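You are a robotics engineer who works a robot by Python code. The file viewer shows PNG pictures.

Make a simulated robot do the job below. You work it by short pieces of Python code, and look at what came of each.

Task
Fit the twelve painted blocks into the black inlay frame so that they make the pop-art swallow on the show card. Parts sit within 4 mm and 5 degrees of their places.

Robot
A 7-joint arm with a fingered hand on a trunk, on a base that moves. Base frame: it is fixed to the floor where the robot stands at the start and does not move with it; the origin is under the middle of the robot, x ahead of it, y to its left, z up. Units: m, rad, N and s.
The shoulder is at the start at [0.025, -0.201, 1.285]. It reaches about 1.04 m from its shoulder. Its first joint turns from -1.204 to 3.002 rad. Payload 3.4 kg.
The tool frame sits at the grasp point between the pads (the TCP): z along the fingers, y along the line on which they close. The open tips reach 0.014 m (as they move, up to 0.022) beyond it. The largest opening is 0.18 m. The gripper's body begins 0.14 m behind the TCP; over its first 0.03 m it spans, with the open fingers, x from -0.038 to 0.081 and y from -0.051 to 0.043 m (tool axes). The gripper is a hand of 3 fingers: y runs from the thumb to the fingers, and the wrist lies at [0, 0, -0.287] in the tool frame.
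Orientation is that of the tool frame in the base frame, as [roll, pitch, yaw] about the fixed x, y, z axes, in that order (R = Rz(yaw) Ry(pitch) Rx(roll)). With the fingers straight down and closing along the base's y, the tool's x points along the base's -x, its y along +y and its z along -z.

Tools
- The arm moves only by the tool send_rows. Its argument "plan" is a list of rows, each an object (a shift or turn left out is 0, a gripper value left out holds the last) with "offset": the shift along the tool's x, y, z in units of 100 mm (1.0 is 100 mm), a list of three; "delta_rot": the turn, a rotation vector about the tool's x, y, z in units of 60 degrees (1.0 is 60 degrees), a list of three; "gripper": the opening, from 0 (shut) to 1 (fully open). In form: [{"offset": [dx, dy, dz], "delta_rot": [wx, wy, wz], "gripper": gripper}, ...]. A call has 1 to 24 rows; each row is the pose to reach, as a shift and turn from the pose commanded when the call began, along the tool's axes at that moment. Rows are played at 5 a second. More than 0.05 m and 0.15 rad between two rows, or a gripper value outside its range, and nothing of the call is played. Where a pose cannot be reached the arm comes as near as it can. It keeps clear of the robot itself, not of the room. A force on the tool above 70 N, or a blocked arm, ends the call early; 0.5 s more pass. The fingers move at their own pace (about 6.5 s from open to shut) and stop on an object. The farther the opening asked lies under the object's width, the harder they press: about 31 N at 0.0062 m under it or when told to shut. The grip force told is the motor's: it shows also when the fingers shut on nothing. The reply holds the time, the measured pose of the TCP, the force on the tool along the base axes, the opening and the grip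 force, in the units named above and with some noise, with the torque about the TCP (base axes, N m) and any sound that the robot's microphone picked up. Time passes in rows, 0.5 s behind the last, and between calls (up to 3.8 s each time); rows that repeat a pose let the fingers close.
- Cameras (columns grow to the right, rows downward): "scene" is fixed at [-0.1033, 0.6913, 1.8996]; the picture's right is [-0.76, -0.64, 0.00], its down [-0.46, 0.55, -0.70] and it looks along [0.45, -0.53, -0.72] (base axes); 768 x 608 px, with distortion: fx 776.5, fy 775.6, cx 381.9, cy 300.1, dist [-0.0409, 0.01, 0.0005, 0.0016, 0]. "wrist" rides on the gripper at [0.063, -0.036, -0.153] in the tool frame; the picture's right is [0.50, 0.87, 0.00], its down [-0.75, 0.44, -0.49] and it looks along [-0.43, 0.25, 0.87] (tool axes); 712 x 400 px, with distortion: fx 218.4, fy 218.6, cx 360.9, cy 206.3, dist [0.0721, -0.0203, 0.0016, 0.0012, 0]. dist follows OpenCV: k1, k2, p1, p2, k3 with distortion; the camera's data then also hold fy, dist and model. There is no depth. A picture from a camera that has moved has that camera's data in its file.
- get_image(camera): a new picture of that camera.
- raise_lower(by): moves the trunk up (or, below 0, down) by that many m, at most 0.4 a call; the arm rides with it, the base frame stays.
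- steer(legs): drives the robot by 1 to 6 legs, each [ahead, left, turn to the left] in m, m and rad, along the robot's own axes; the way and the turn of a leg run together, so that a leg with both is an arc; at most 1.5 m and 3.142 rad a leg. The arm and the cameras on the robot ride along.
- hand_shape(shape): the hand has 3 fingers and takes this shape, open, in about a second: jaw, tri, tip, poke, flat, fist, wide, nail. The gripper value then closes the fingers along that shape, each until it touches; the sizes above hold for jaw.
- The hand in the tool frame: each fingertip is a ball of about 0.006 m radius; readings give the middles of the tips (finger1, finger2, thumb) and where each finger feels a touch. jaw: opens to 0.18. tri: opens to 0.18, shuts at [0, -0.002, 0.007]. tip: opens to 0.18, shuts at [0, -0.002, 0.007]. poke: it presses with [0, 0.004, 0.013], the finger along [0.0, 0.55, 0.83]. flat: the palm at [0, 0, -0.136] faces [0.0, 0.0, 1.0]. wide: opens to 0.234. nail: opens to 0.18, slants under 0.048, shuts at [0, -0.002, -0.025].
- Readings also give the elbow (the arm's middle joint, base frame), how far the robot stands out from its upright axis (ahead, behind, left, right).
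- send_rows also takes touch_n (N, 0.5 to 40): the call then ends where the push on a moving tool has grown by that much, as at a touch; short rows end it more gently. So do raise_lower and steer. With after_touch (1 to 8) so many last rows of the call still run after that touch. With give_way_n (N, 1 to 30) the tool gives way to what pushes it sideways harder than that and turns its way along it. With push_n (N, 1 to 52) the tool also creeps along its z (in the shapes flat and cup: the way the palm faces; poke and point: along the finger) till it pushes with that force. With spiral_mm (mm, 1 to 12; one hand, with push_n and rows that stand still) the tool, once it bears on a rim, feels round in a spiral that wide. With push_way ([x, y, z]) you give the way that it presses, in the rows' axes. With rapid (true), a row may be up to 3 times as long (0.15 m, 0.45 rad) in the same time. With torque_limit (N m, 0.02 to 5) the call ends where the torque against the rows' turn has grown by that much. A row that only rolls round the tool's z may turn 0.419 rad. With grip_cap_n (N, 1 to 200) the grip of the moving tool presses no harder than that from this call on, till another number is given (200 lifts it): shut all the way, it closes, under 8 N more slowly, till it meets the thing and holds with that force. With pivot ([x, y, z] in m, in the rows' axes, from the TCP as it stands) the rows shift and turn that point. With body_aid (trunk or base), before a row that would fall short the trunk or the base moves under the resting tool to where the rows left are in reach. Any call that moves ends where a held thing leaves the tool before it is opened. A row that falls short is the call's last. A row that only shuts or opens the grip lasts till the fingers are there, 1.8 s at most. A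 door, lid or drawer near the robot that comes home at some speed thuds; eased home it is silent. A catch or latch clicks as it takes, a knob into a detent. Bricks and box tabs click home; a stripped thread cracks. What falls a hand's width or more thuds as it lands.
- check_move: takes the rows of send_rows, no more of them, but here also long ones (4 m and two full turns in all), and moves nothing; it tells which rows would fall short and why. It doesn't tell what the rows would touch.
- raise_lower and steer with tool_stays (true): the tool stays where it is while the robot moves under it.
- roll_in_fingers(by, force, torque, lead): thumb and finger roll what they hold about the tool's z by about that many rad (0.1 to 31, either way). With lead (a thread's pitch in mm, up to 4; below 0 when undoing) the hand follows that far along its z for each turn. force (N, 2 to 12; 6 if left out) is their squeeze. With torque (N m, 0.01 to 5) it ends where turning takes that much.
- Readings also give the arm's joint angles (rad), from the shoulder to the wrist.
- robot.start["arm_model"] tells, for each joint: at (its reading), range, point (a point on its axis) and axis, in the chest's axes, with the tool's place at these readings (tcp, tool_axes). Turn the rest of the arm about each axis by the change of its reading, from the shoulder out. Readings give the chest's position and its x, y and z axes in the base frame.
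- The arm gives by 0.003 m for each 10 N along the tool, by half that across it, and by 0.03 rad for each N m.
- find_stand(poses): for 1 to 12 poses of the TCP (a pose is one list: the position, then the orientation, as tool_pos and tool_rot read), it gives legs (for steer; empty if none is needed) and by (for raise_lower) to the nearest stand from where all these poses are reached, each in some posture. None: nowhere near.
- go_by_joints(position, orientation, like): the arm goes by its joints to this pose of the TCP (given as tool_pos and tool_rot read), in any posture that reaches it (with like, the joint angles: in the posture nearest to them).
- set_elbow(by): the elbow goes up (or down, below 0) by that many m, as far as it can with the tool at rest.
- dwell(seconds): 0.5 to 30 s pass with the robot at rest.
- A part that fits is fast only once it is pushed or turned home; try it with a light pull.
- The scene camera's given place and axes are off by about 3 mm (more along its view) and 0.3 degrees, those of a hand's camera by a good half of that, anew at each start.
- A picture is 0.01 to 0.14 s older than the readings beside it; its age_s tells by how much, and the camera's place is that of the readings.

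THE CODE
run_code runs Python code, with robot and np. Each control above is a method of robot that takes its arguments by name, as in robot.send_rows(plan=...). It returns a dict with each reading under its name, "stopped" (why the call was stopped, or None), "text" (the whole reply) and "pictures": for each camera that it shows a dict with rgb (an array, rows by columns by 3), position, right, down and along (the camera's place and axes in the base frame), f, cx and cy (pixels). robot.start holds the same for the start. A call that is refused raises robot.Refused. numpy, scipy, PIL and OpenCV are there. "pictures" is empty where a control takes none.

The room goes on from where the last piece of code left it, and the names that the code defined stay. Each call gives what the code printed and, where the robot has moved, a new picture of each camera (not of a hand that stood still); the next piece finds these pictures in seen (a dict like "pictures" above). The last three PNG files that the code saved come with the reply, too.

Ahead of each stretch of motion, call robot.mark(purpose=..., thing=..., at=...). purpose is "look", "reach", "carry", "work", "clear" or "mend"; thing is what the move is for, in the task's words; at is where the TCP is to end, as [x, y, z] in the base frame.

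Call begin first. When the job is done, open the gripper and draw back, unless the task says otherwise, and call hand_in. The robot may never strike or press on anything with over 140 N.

Request:
begin()

```text
The code runs in /workdir/runs/start0.
t: 0.0
tool_pos: [0.2963, -0.4366, 1.0689]
tool_rot: [-3.141, 0.0, -3.141]
wrist_force: [-0.6, 0.5, 0.3]
torque: [0.03, 0.02, 0.03]
opening: 0.18
grasp_force: 0.1
shape: jaw
fingertips: [[0.0831, 0.047, 0.0074], [-0.0833, 0.0486, 0.0063], [-0.001, -0.0961, 0.008]]
joint angles: [1.534, 1.768, -1.311, 2.121, -1.459, 1.742, 1.934]
elbow: [-0.0195, -0.5842, 1.2981]
trunk travel left (down, up): [-0.392, 0.151]
robot x, y, heading: [-0.0011, -0.0001, 0.002]
stands out: [0.389, 0.257, 0.238, 0.66]
chest position: [0.007, -0.0071, 1.2848]
chest axes: [[0.9998, 0.0001, -0.0186], [0.0, 1.0, 0.0061], [0.0186, -0.0061, 0.9998]]
at 0 s; pictures: scene, wrist
```

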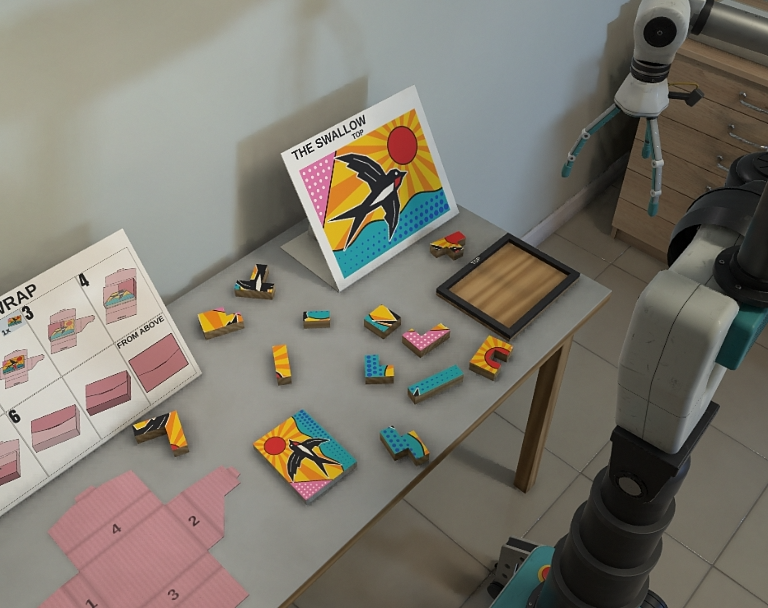

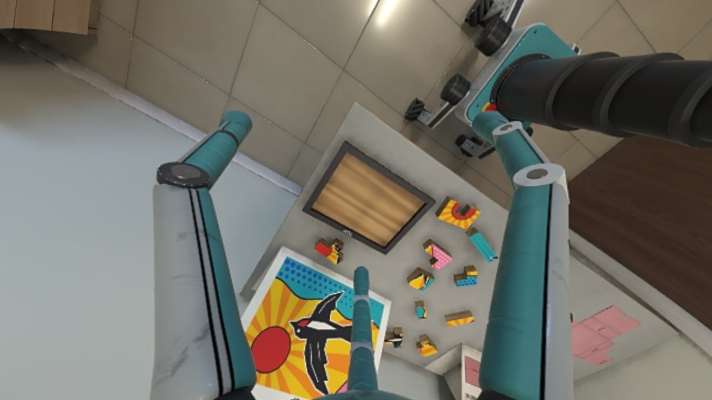

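```python
import cv2, pickle, os
from PIL import Image
st=robot.start
print({k:v for k,v in st.items() if k not in('pictures',)})
for c,p in st['pictures'].items():
    print(c,{k:v for k,v in p.items() if k!='rgb'},p['rgb'].shape)
ims=[robot.get_image(camera='scene') for i in range(12)]
print(ims[0].keys())
S=np.mean([i['pictures']['scene']['rgb'].astype(float) for i in ims],0)
SC=ims[0]['pictures']['scene']
def crop(im,x0,y0,x1,y1,s,name):
    c=np.clip(im[y0:y1,x0:x1],0,255).astype(np.uint8)
    Image.fromarray(cv2.resize(c,None,fx=s,fy=s,interpolation=cv2.INTER_CUBIC)).save(name)
crop(S,120,200,620,520,3,'a.png')
crop(S,270,75,470,300,5,'b.png')
```

```text
{'stopped': None, 'text': 't: 0.0\ntool_pos: [0.2963, -0.4366, 1.0689]\ntool_rot: [-3.141, 0.0, -3.141]\nwrist_force: [-0.6, 0.5, 0.3]\ntorque: [0.03, 0.02, 0.03]\nopening: 0.18\ngrasp_force: 0.1\nshape: jaw\nfingertips: [[0.0831, 0.047, 0.0074], [-0.0833, 0.0486, 0.0063], [-0.001, -0.0961, 0.008]]\njoint angles: [1.534, 1.768, -1.311, 2.121, -1.459, 1.742, 1.934]\nelbow: [-0.0195, -0.5842, 1.2981]\ntrunk travel left (down, up): [-0.392, 0.151]\nrobot x, y, heading: [-0.0011, -0.0001, 0.002]\nstands out: [0.389, 0.257, 0.238, 0.66]\nchest position: [0.007, -0.0071, 1.2848]\nchest axes: [[0.9998, 0.0001, -0.0186], [0.0, 1.0, 0.0061], [0.0186, -0.0061, 0.9998]]', 't': 0.0, 'tool_pos': [0.2963, -0.4366, 1.0689], 'tool_rot': [-3.141, 0.0, -3.141], 'wrist_force': [-0.6, 0.5, 0.3], 'torque': [0.03, 0.02, 0.03], 'opening': 0.18, 'grasp_force': 0.1, 'shape': 'jaw', 'fingertips': [[0.0831, 0.047, 0.0074], [-0.0833, 0.0486, 0.0063], [-0.001, -0.0961, 0.008]], 'joint angles': [1.534, 1.768, -1.311, 2.121, -1.459, 1.742, 1.934], 'elbow': [-0.0195, -0.5842, 1.2981], 'trunk travel left (down, up)': [-0.392, 0.151], 'robot x, y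, heading': [-0.0011, -0.0001, 0.002], 'stands out': [0.389, 0.257, 0.238, 0.66], 'chest position': [0.007, -0.0071, 1.2848], 'chest axes': [[0.9998, 0.0001, -0.0186], [0.0, 1.0, 0.0061], [0.0186, -0.0061, 0.9998]], 'arm_model': {'at': [1.53327, 1.76802, -1.31109, 2.12075, -1.45875, 1.74219, 1.93348], 'range': [[-1.15192, 2.96706], [-0.40143, 2.56563], [-2.56563, 2.56563], [0.03491, 2.51327], [-2.86234, 2.86234], [-2.00713, 2.00713], [-3.00197, 3.00197]], 'point': [[0.0187, -0.1182, 0.0013], [0.0187, -0.1931, 0.0018], [-0.0039, -0.3063, 0.0033], [-0.026, -0.5765, 0.014], [0.089, -0.5664, 0.0389], [0.2871, -0.4194, 0.082], [0.2882, -0.42, 0.0271]], 'axis': [[-0.0001, -1.0, 0.0061], [-0.0365, -0.0061, -0.9993], [-0.196, -0.9805, 0.0131], [-0.2164, 0.0563, 0.9747], [0.9178, 0.3521, 0.1835], [-0.355, 0.9347, -0.0181], [0.0187, -0.0123, -0.9998]], 'slides': [False, False, False, False, False, False, False], 'tcp': [0.2925, -0.4229, -0.2051], 'tool_axes': [[-0.9998, -0.0005, -0.0187], [-0.0003, 0.9999, -0.0123], [0.0187, -0.0123, -0.9998]]}}
scene {'position': array([-0.1033,  0.6913,  1.8996]), 'right': array([-0.7648, -0.6442,  0.    ]), 'down': array([-0.4608,  0.5471, -0.6988]), 'along': array([ 0.4502, -0.5344, -0.7153]), 'f': 776.5, 'cx': 381.9, 'cy': 300.1, 'fy': 775.6, 'dist': array([-0.0409,  0.01  ,  0.0005,  0.0016,  0.    ]), 'model': 'radial', 'age_s': 0.043} (608, 768, 3)
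wrist {'position': array([ 0.2354, -0.4724,  1.2211]), 'right': array([-0.5012,  0.8653,  0.0009]), 'down': array([0.7535, 0.436 , 0.492 ]), 'along': array([ 0.4253,  0.2473, -0.8706]), 'f': 218.4, 'cx': 360.9, 'cy': 206.3, 'fy': 218.6, 'dist': array([ 0.0721, -0.0203,  0.0016,  0.0012,  0.    ]), 'model': 'radial', 'age_s': 0.053} (400, 712, 3)
dict_keys(['stopped', 'text', 'taken', 'pictures'])
at 0 s; pictures: a.png, b.png
```

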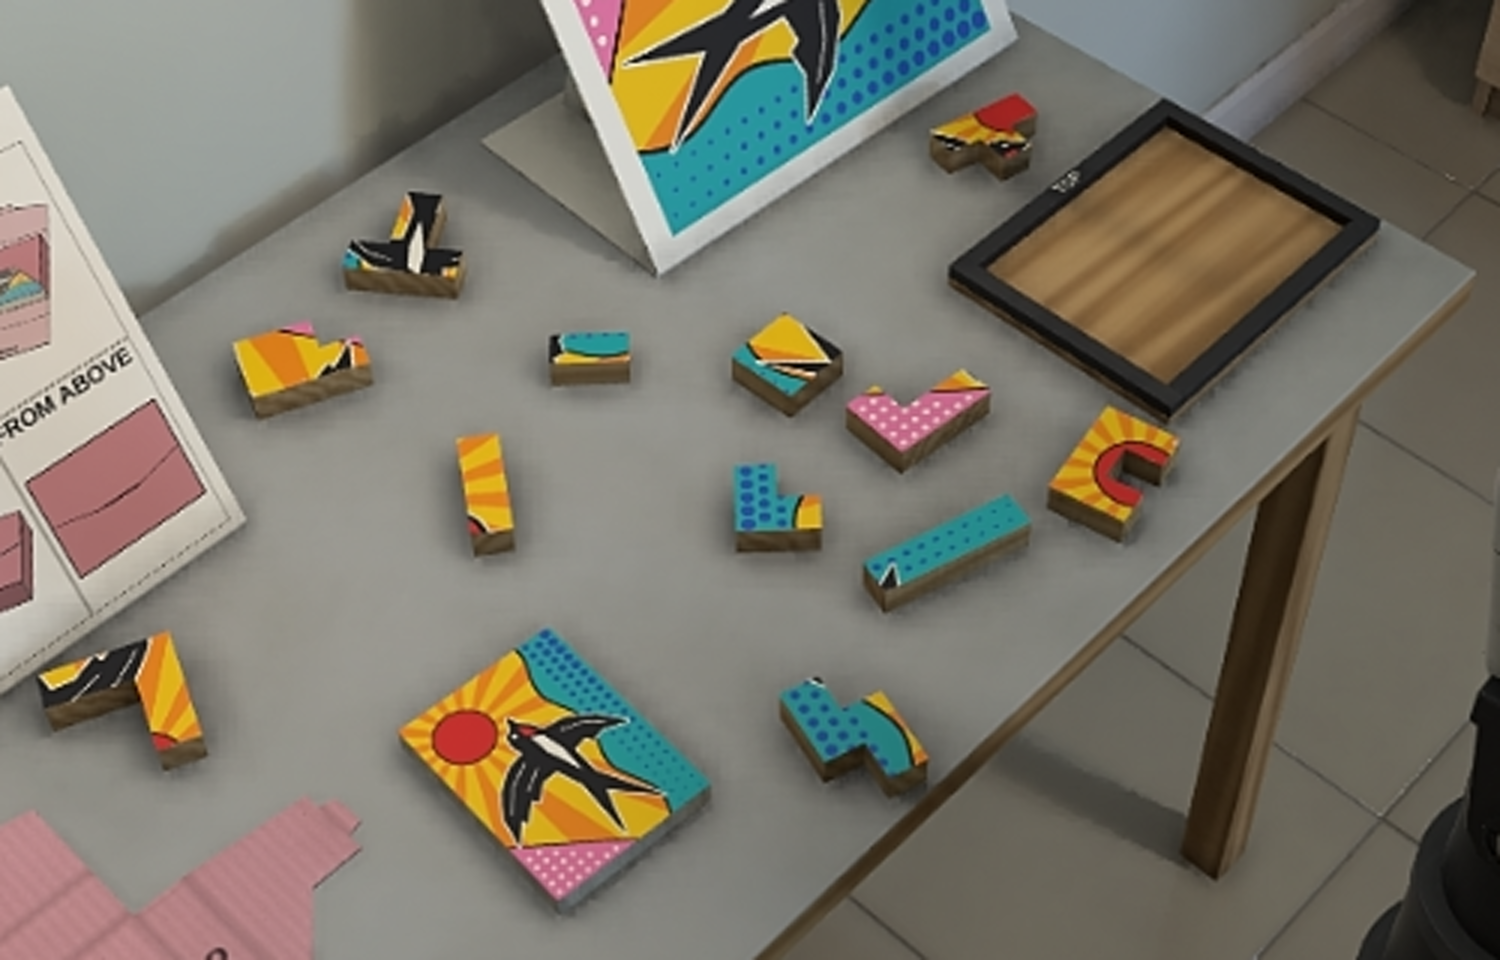

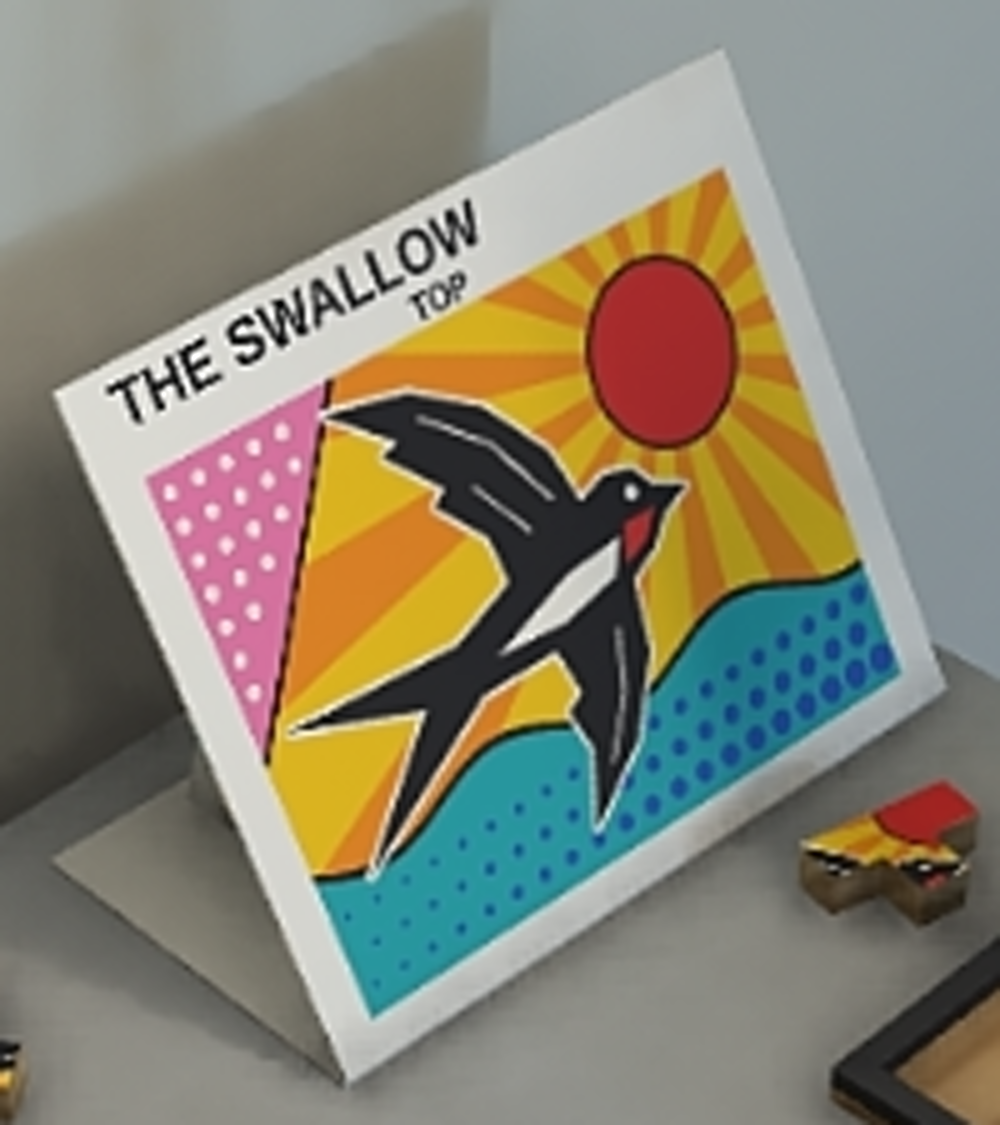

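```python
ims=[robot.get_image(camera='wrist') for i in range(12)]
W0=np.mean([i['pictures']['wrist']['rgb'].astype(float) for i in ims],0)
WC0=ims[0]['pictures']['wrist']
print({k:v for k,v in WC0.items() if k!='rgb'})
print([i['pictures']['wrist']['position'] for i in ims])
print(np.std([i['pictures']['wrist']['rgb'].astype(float) for i in ims],0).mean())
crop(W0,280,90,520,370,5,'a.png')
crop(S,420,215,620,385,7,'b.png')
```

```text
{'position': array([ 0.2354, -0.4724,  1.2211]), 'right': array([-0.5012,  0.8653,  0.0009]), 'down': array([0.7535, 0.436 , 0.492 ]), 'along': array([ 0.4253,  0.2473, -0.8706]), 'f': 218.4, 'cx': 360.9, 'cy': 206.3, 'fy': 218.6, 'dist': array([ 0.0721, -0.0203,  0.0016,  0.0012,  0.    ]), 'model': 'radial', 'age_s': 0.053}
[array([ 0.2354, -0.4724,  1.2211]), array([ 0.2354, -0.4724,  1.2211]), array([ 0.2354, -0.4724,  1.2211]), array([ 0.2354, -0.4724,  1.2211]), array([ 0.2354, -0.4724,  1.2211]), array([ 0.2354, -0.4724,  1.2211]), array([ 0.2354, -0.4724,  1.2211]), array([ 0.2354, -0.4724,  1.2211]), array([ 0.2354, -0.4724,  1.2211]), array([ 0.2354, -0.4724,  1.2211]), array([ 0.2354, -0.4724,  1.2211]), array([ 0.2354, -0.4724,  1.2211])]
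3.5607946038636222
at 0 s; pictures: a.png, b.png
```

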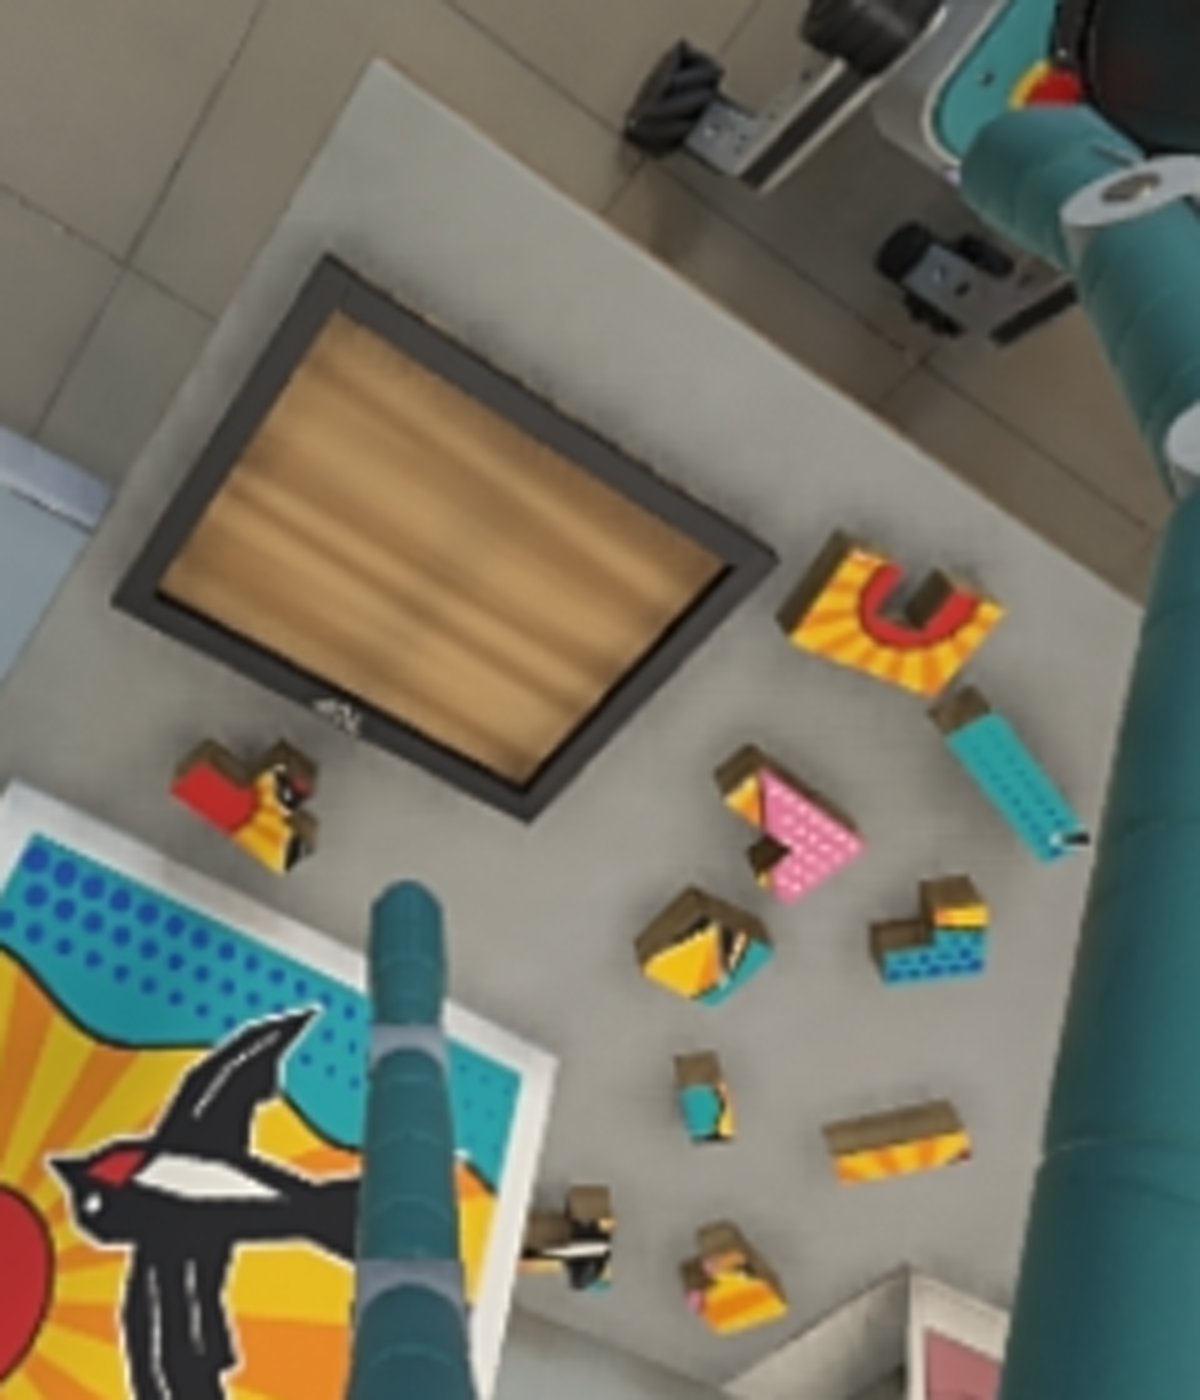

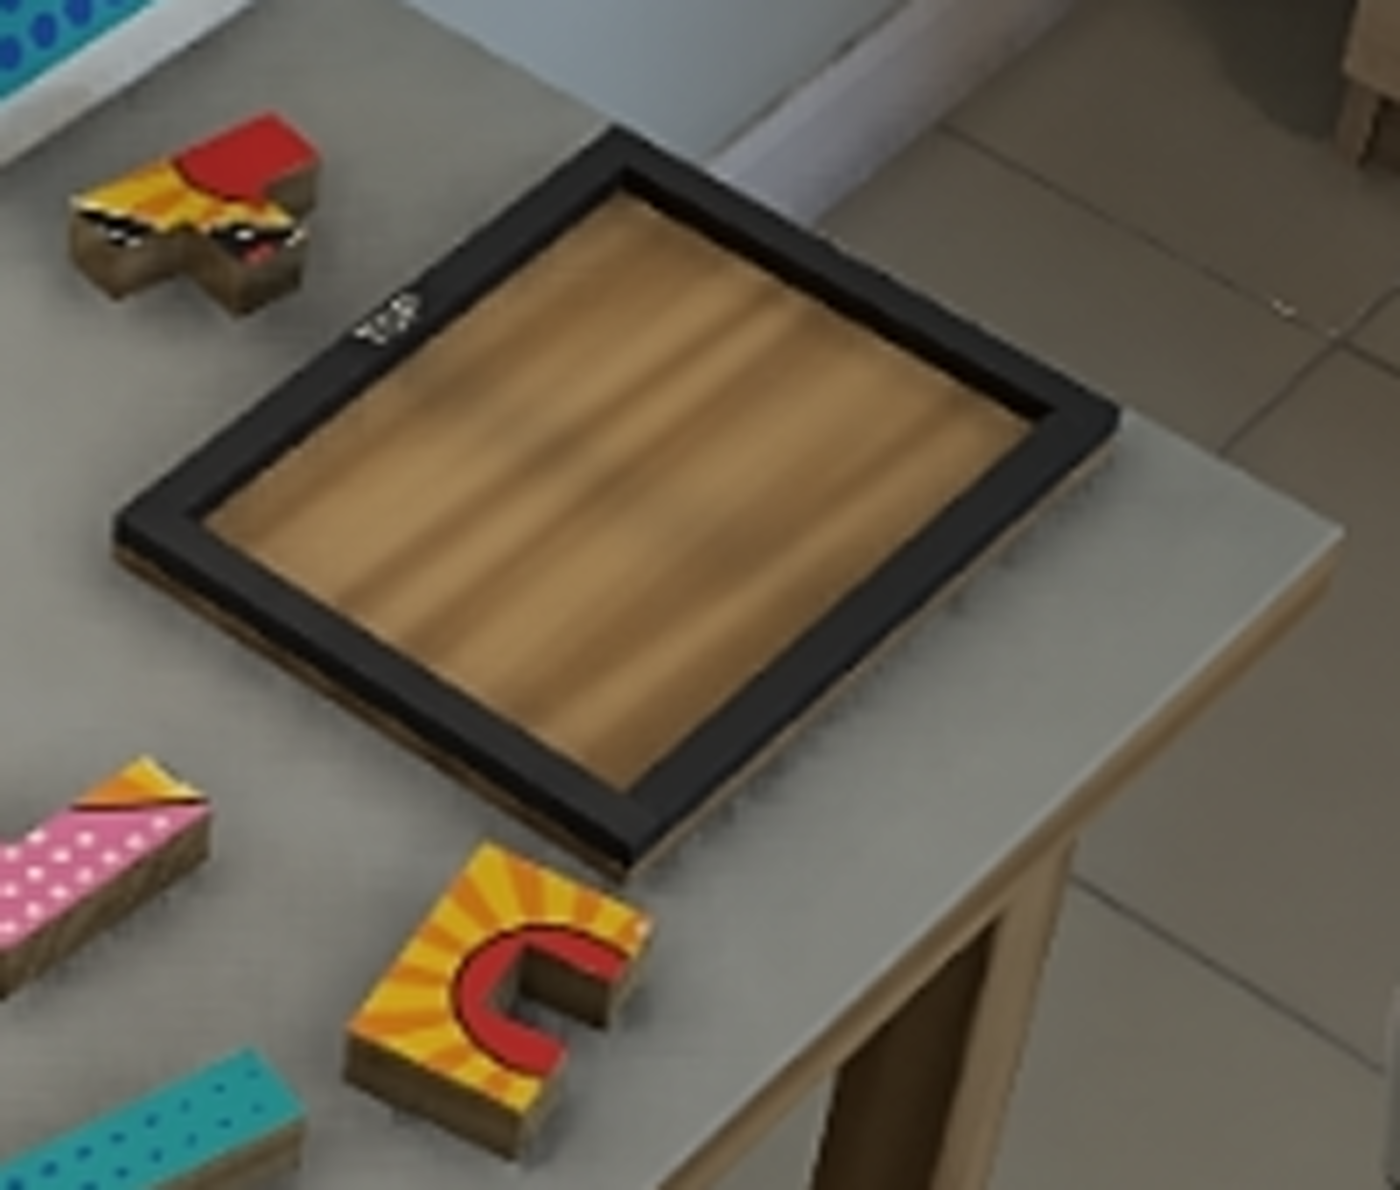

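```python
from scipy.spatial.transform import Rotation as Rot
from scipy.optimize import least_squares, minimize
np.set_printoptions(precision=4,suppress=True,linewidth=160)
def KD(c): return np.array([[c['f'],0,c['cx']],[0,c['fy'],c['cy']],[0,0,1.]]),np.array(c['dist'],float)
def RC(c):
    M=np.stack([c['right'],c['down'],c['along']],1); u,s,vt=np.linalg.svd(M); return u@vt
def ray(c,uv):
    K,D=KD(c); p=cv2.undistortPointsIter(np.array(uv,float).reshape(-1,1,2),K,D,None,None,(3,100,1e-10)).reshape(-1,2)
    d=np.c_[p,np.ones(len(p))]@RC(c).T
    return d/np.linalg.norm(d,axis=1,keepdims=True)
def proj(c,P):
    P=np.asarray(P,float); q=(P-c['position'])@RC(c); x=q[...,0]/q[...,2]; y=q[...,1]/q[...,2]
    k1,k2,p1,p2,k3=c['dist']; r=x*x+y*y; f=1+k1*r+k2*r*r+k3*r**3
    xd=x*f+2*p1*x*y+p2*(r+2*x*x); yd=y*f+p1*(r+2*y*y)+2*p2*x*y
    uv=np.stack([c['f']*xd+c['cx'],c['fy']*yd+c['cy']],-1)
    uv[(q[...,2]<=0)|(r>4.2)]=-1000
    return uv
def onz(c,uv,z):
    d=ray(c,uv); return c['position']+d*((z-c['position'][2])/d[:,2:3])
def tri(cs,uvs):
    A=np.zeros((3,3));b=np.zeros(3)
    for c,uv in zip(cs,uvs):
        d=ray(c,uv)[0];M=np.eye(3)-np.outer(d,d);A+=M;b+=M@c['position']
    P=np.linalg.solve(A,b); return P,[proj(c,P[None])[0]-np.array(uv) for c,uv in zip(cs,uvs)]
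def un(x0,y0,s): return lambda u,v:(x0+(u+.5)/s-.5,y0+(v+.5)/s-.5)
w=un(280,90,5); s7=un(420,215,7); s3=un(120,200,3)
pairs={'tablecorner':(s7(1343,528),w(377,58)),'fr near right':(s7(1121,405),w(328,254)),'fr far right':(s7(617,122),w(110,603)),'fr far left':(s7(116,515),w(528,826)),'fr near left':(s7(629,845),w(779,558)),
'C1':(s7(487,842),w(790,638)),'C2':(s7(349,1030),w(935,697)),'C3':(s7(524,1113),w(1004,610)),'C4':(s7(654,915),w(853,545)),
'pink':(s3(903,452),w(865,846)),'red':(s7(272,112),w(172,792)),'red2':(s7(72,200),w(285,873)),'I4':(s3(1009,494),w(945,741)),'card':(s3(658,277),w(558,1058)),'card2':(s3(1018,37),w(13,780)),
'L':(s3(735,465),w(886,983))}
for k,(a,b) in pairs.items(): print(k,*tri([SC,WC0],[a,b]))
```

```text
tablecorner [ 0.2638 -0.4665  0.7827] [array([-1.8302, -0.7011]), array([ 0.5964, -2.369 ])]
fr near right [ 0.3301 -0.4503  0.8028] [array([-0.7936, -0.4711]), array([ 0.3383, -0.9816])]
fr far right [ 0.5131 -0.4621  0.8023] [array([-0.2567, -0.354 ]), array([ 0.2275, -0.3706])]
fr far left [ 0.5306 -0.229   0.798 ] [array([-0.6078, -0.8279]), array([ 0.3835, -0.7382])]
fr near left [ 0.3477 -0.218   0.7964] [array([-1.0246, -0.7741]), array([ 0.5059, -1.0093])]
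C1 [ 0.3759 -0.1904  0.8011] [array([-0.9793, -0.8305]), array([ 0.4906, -0.9676])]
C2 [ 0.3671 -0.113   0.8004] [array([-1.3982, -1.1882]), array([ 0.6881, -1.2978])]
C3 [ 0.317  -0.1198  0.7996] [array([-1.7767, -1.2839]), array([ 0.897 , -1.6106])]
C4 [ 0.3264 -0.1976  0.8007] [array([-0.8962, -0.635 ]), array([ 0.4463, -0.8674])]
pink [ 0.4533 -0.0783  0.7992] [array([-1.1934, -1.3044]), array([ 0.5843, -1.1755])]
red [ 0.5957 -0.3947  0.8049] [array([-0.1912, -0.3463]), array([ 0.2017, -0.3088])]
red2 [ 0.6175 -0.3226  0.804 ] [array([-0.0032, -0.0059]), array([ 0.003 , -0.0051])]
I4 [ 0.3829 -0.0921  0.8008] [array([-1.6369, -1.4728]), array([ 0.8007, -1.518 ])]
card [ 0.6841 -0.1063  0.782 ] [array([-0.4652, -0.8626]), array([ 0.3124, -0.6345])]
card2 [ 0.6426 -0.4635  0.7883] [array([-0.0564, -0.1201]), array([ 0.0777, -0.1027])]
L [ 0.5246 -0.0028  0.7989] [array([-0.5644, -0.7293]), array([ 0.2669, -0.5782])]
at 0 s; pictures: none, as the robot has not moved
```

```python
ims=[robot.get_image(camera='scene') for i in range(20)]
S=(S*12+np.sum([i['pictures']['scene']['rgb'].astype(float) for i in ims],0))/32
S0=S.copy()
def ortho(im,c,z,x0,x1,y0,y1,res):
    xs=np.arange(x1,x0,-res); ys=np.arange(y1,y0,-res)
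    X,Y=np.meshgrid(xs,ys,indexing='ij'); uv=proj(c,np.stack([X,Y,np.full_like(X,z)],-1)).astype(np.float32)
    return np.clip(cv2.remap(im.astype(np.float32),uv[...,0],uv[...,1],cv2.INTER_CUBIC),0,255).astype(np.uint8)
O=ortho(S,SC,0.802,0.22,0.92,-0.5,0.42,0.0006); Image.fromarray(O).save('a.png')
s5=un(270,75,5)
cc=np.array([s5(146,479),s5(724,166),s5(902,671),s5(372,1020)])
K,D=KD(SC)
cu=cv2.undistortPoints(cc.reshape(-1,1,2),K,D,P=K).reshape(-1,2)
Su=cv2.undistort(S.astype(np.float32),K,D)
H=cv2.getPerspectiveTransform(cu.astype(np.float32),np.float32([[0,0],[960,0],[960,720],[0,720]])-.5)
CARD=np.clip(cv2.warpPerspective(Su,H,(960,720),flags=cv2.INTER_CUBIC),0,255).astype(np.uint8)
C2=CARD.copy()
for i in range(9): cv2.line(C2,(i*120,0),(i*120,720),(0,255,0),1)
for i in range(7): cv2.line(C2,(0,i*120),(960,i*120),(0,255,0),1)
Image.fromarray(C2).save('b.png')
```

```text
at 0 s; pictures: a.png, b.png
```

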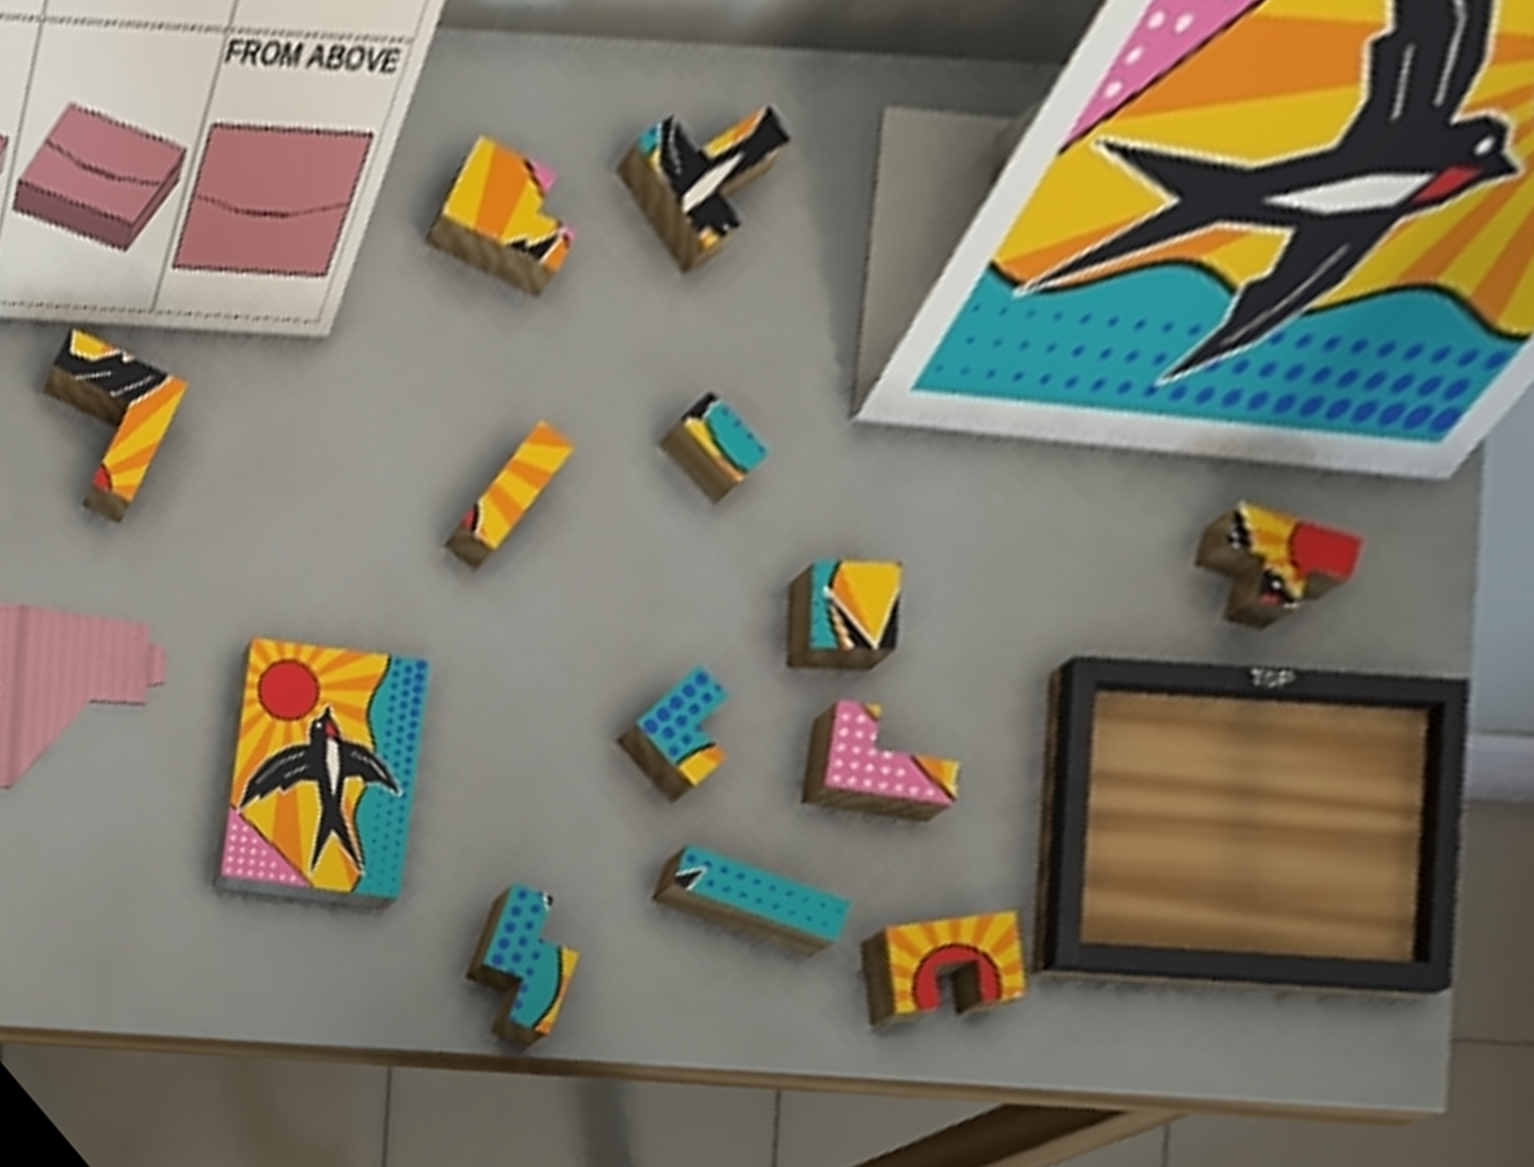

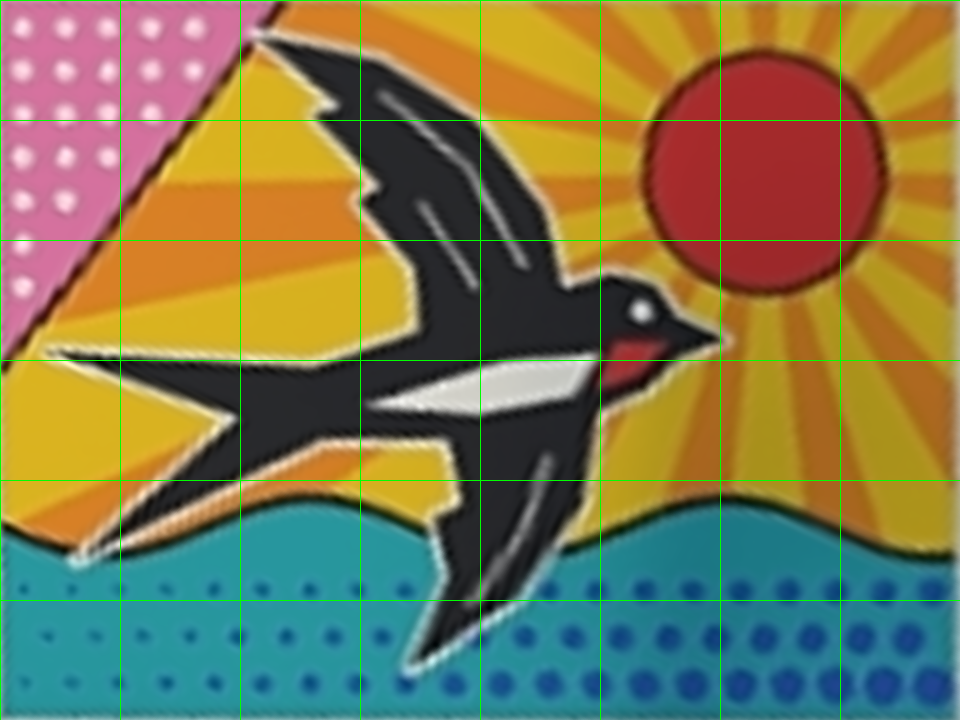

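```python
from scipy.ndimage import map_coordinates, gaussian_filter
GRID=["KKPVVVCC","KPPVRRRC","KPPVTRCC","QQTTT333","QQ22TSSL","4444SSLL"]
CELLS={}
for r,row in enumerate(GRID):
    for c,k in enumerate(row): CELLS.setdefault(k,[]).append((c,r))
def samp(im,uv,order=1):
    uv=np.asarray(uv); return np.stack([map_coordinates(im[...,k],[uv[...,1],uv[...,0]],order=order,mode='nearest') for k in range(im.shape[2])],-1)
# refine card corners
def card_edges(cu):
    lines=[]
    for i in range(4):
        a,b=cu[i],cu[(i+1)%4]; d=(b-a)/np.linalg.norm(b-a); n=np.array([-d[1],d[0]])
        ts=np.linspace(.04,.96,80); ss=np.arange(-2.5,2.51,.1)
        P=a+ts[:,None]*(b-a); pr=samp(Su,P[:,None]+ss[None,:,None]*n,3)
        Y=pr@np.array([.299,.587,.114]); g=np.abs(np.gradient(Y,axis=1)); g=np.clip(g-.5*g.max(1,keepdims=True),0,None)
        o=(g*ss).sum(1)/g.sum(1)
        r=least_squares(lambda p:p[0]+p[1]*ts-o,[0,0],loss='soft_l1',f_scale=.15)
        lines.append(np.cross(np.r_[a+n*r.x[0],1],np.r_[b+n*(r.x[0]+r.x[1]),1]))
    out=[]
    for i in range(4):
        x=np.cross(lines[i-1],lines[i]); out.append(x[:2]/x[2])
    return np.array(out)
for it in range(3):
    cu2=card_edges(cu); print((cu2-cu).ravel()); cu=cu2
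H=cv2.getPerspectiveTransform(cu.astype(np.float32),np.float32([[0,0],[960,0],[960,720],[0,720]])-.5)
gx,gy=np.meshgrid(np.arange(960),np.arange(720)); q=np.stack([gx,gy,np.ones_like(gx)],-1)@np.linalg.inv(H).T; q=q/q[...,2:]
dirs=(q@np.linalg.inv(K).T)@RC(SC).T
CARD=samp(S0,proj(SC,SC['position']+dirs),3).astype(np.float32)
def outline(k):
    cs=set(CELLS[k]); E={}
    for c,r in cs:
        if (c,r-1) not in cs: E[(c+1,r)]=(c,r)
        if (c-1,r) not in cs: E[(c,r)]=(c,r+1)
        if (c,r+1) not in cs: E[(c,r+1)]=(c+1,r+1)
        if (c+1,r) not in cs: E[(c+1,r+1)]=(c+1,r)
    p=min(E); L=[p]
    while E[L[-1]]!=p: L.append(E[L[-1]])
    L=np.array(L,float); keep=[i for i in range(len(L)) if np.abs((L[i]-L[i-1])-(L[(i+1)%len(L)]-L[i])).sum()>0]
    return L[keep]
CEN={k:np.mean(CELLS[k],0)+.5 for k in CELLS}
OUT={k:outline(k) for k in CELLS}
def g2l(k,g,p):  # grid -> local (X up, Y left) about centroid
    g=np.asarray(g,float); c=CEN[k] if k in CEN else np.array([4,3.]); return np.stack([-(g[...,1]-c[1])*p,-(g[...,0]-c[0])*p],-1)
def poly(k,p,sh):
    V=g2l(k,OUT[k],p); d=np.roll(V,-1,0)-V; d/=np.linalg.norm(d,axis=1,keepdims=True); nin=np.c_[-d[:,1],d[:,0]]
    return V+sh*(nin+np.roll(nin,1,0))
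def R2(t): return np.array([[np.cos(t),-np.sin(t)],[np.sin(t),np.cos(t)]])
def toW(pose,L,z): 
    P=L@R2(pose[2]).T+pose[:2]; return np.concatenate([P,np.full(P.shape[:-1]+(1,),z)],-1)
def texpts(k,margin,step):
    m=np.zeros((720,960),np.uint8)
    for c,r in CELLS[k]: m[r*120:r*120+120,c*120:c*120+120]=1
    dt=cv2.distanceTransform(np.pad(m,1),cv2.DIST_L2,5)[1:-1,1:-1]
    ys,xs=np.nonzero(dt[::step,::step]>margin); ys=ys*step; xs=xs*step
    return np.c_[xs+.5,ys+.5]/120,(ys,xs)
o2w=lambda u,v:np.array([0.92-v*.0006,0.42-u*.0006])
init={'K':(875,765),'P':(505,205),'V':(130,405),'C':(955,955),'R':(1295,550),'T':(705,170),'Q':(855,605),'3':(515,485),'2':(727,435),'S':(535,960),'L':(685,725),'4':(762,895)}
CB=cv2.GaussianBlur(CARD,(0,0),3.5)
def texres(k,im,c,pose,z,p,ref=None,margin=14,step=5):
    g,ix=TP[k]; T=(CB if ref is None else ref)[ix]; I=samp(im,proj(c,toW(pose,g2l(k,g,p),z)))
    a=(I*T).sum()/(T*T).sum(); return (I-a*T).ravel()
TP={k:texpts(k,14,5) for k in CELLS}
POSE={}
for k,uv in init.items():
    best=None
    for th in np.radians(np.arange(0,360,10)):
        x0=np.r_[o2w(*uv),th]; cst=np.mean(texres(k,S0,SC,x0,.802,.026)**2)
        if best is None or cst<best[0]: best=(cst,x0)
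    r=least_squares(lambda x:texres(k,S0,SC,x[:3],.802,x[3]),np.r_[best[1],.026],x_scale=[.001,.001,.02,.0005],loss='soft_l1',f_scale=20)
    POSE[k]=r.x[:3]; print(k,r.x[:2],round(np.degrees(r.x[2]),1),round(r.x[3]*1000,2),np.sqrt(np.mean(r.fun**2)).round(1))
O=ortho(S0,SC,0.802,0.25,0.88,-0.48,0.41,0.0005)
for k in POSE:
    P=toW(POSE[k],poly(k,.026,.0005),.802); q=np.c_[(.41-P[:,1])/.0005,(.88-P[:,0])/.0005]
    cv2.polylines(O,[np.round(q*16).astype(np.int32)],True,(0,255,0),1,cv2.LINE_AA,4)
Image.fromarray(O).save('a.png')
```

```text
[-0.0493 -0.1537 -0.4154  0.1756 -0.2504  0.5614 -0.1084 -0.2394]
[ 0.0106 -0.0073 -0.0027  0.0027  0.0021  0.0003 -0.0068  0.0041]
[ 0.0015 -0.0008 -0.0001 -0.0001  0.     -0.     -0.0005  0.0004]
K [ 0.4636 -0.1098] 81.4 25.94 11.1
P [0.7982 0.1152] 244.5 25.93 10.2
V [0.6765 0.3458] 244.1 25.99 8.7
C [ 0.3457 -0.153 ] 97.3 26.16 7.9
R [ 0.5896 -0.3546] 344.1 26.0 12.9
T [ 0.8198 -0.0068] 212.5 26.2 12.3
Q [ 0.5565 -0.0929] 268.4 25.94 13.7
3 [0.6294 0.1097] 52.0 25.96 9.0
2 [ 0.6592 -0.0149] 134.1 25.86 11.6
S [0.3453 0.1016] 249.3 25.89 9.0
L [0.4855 0.0082] 222.7 25.72 9.1
4 [ 0.3844 -0.0369] 160.5 25.94 6.0
at 0 s; pictures: a.png
```

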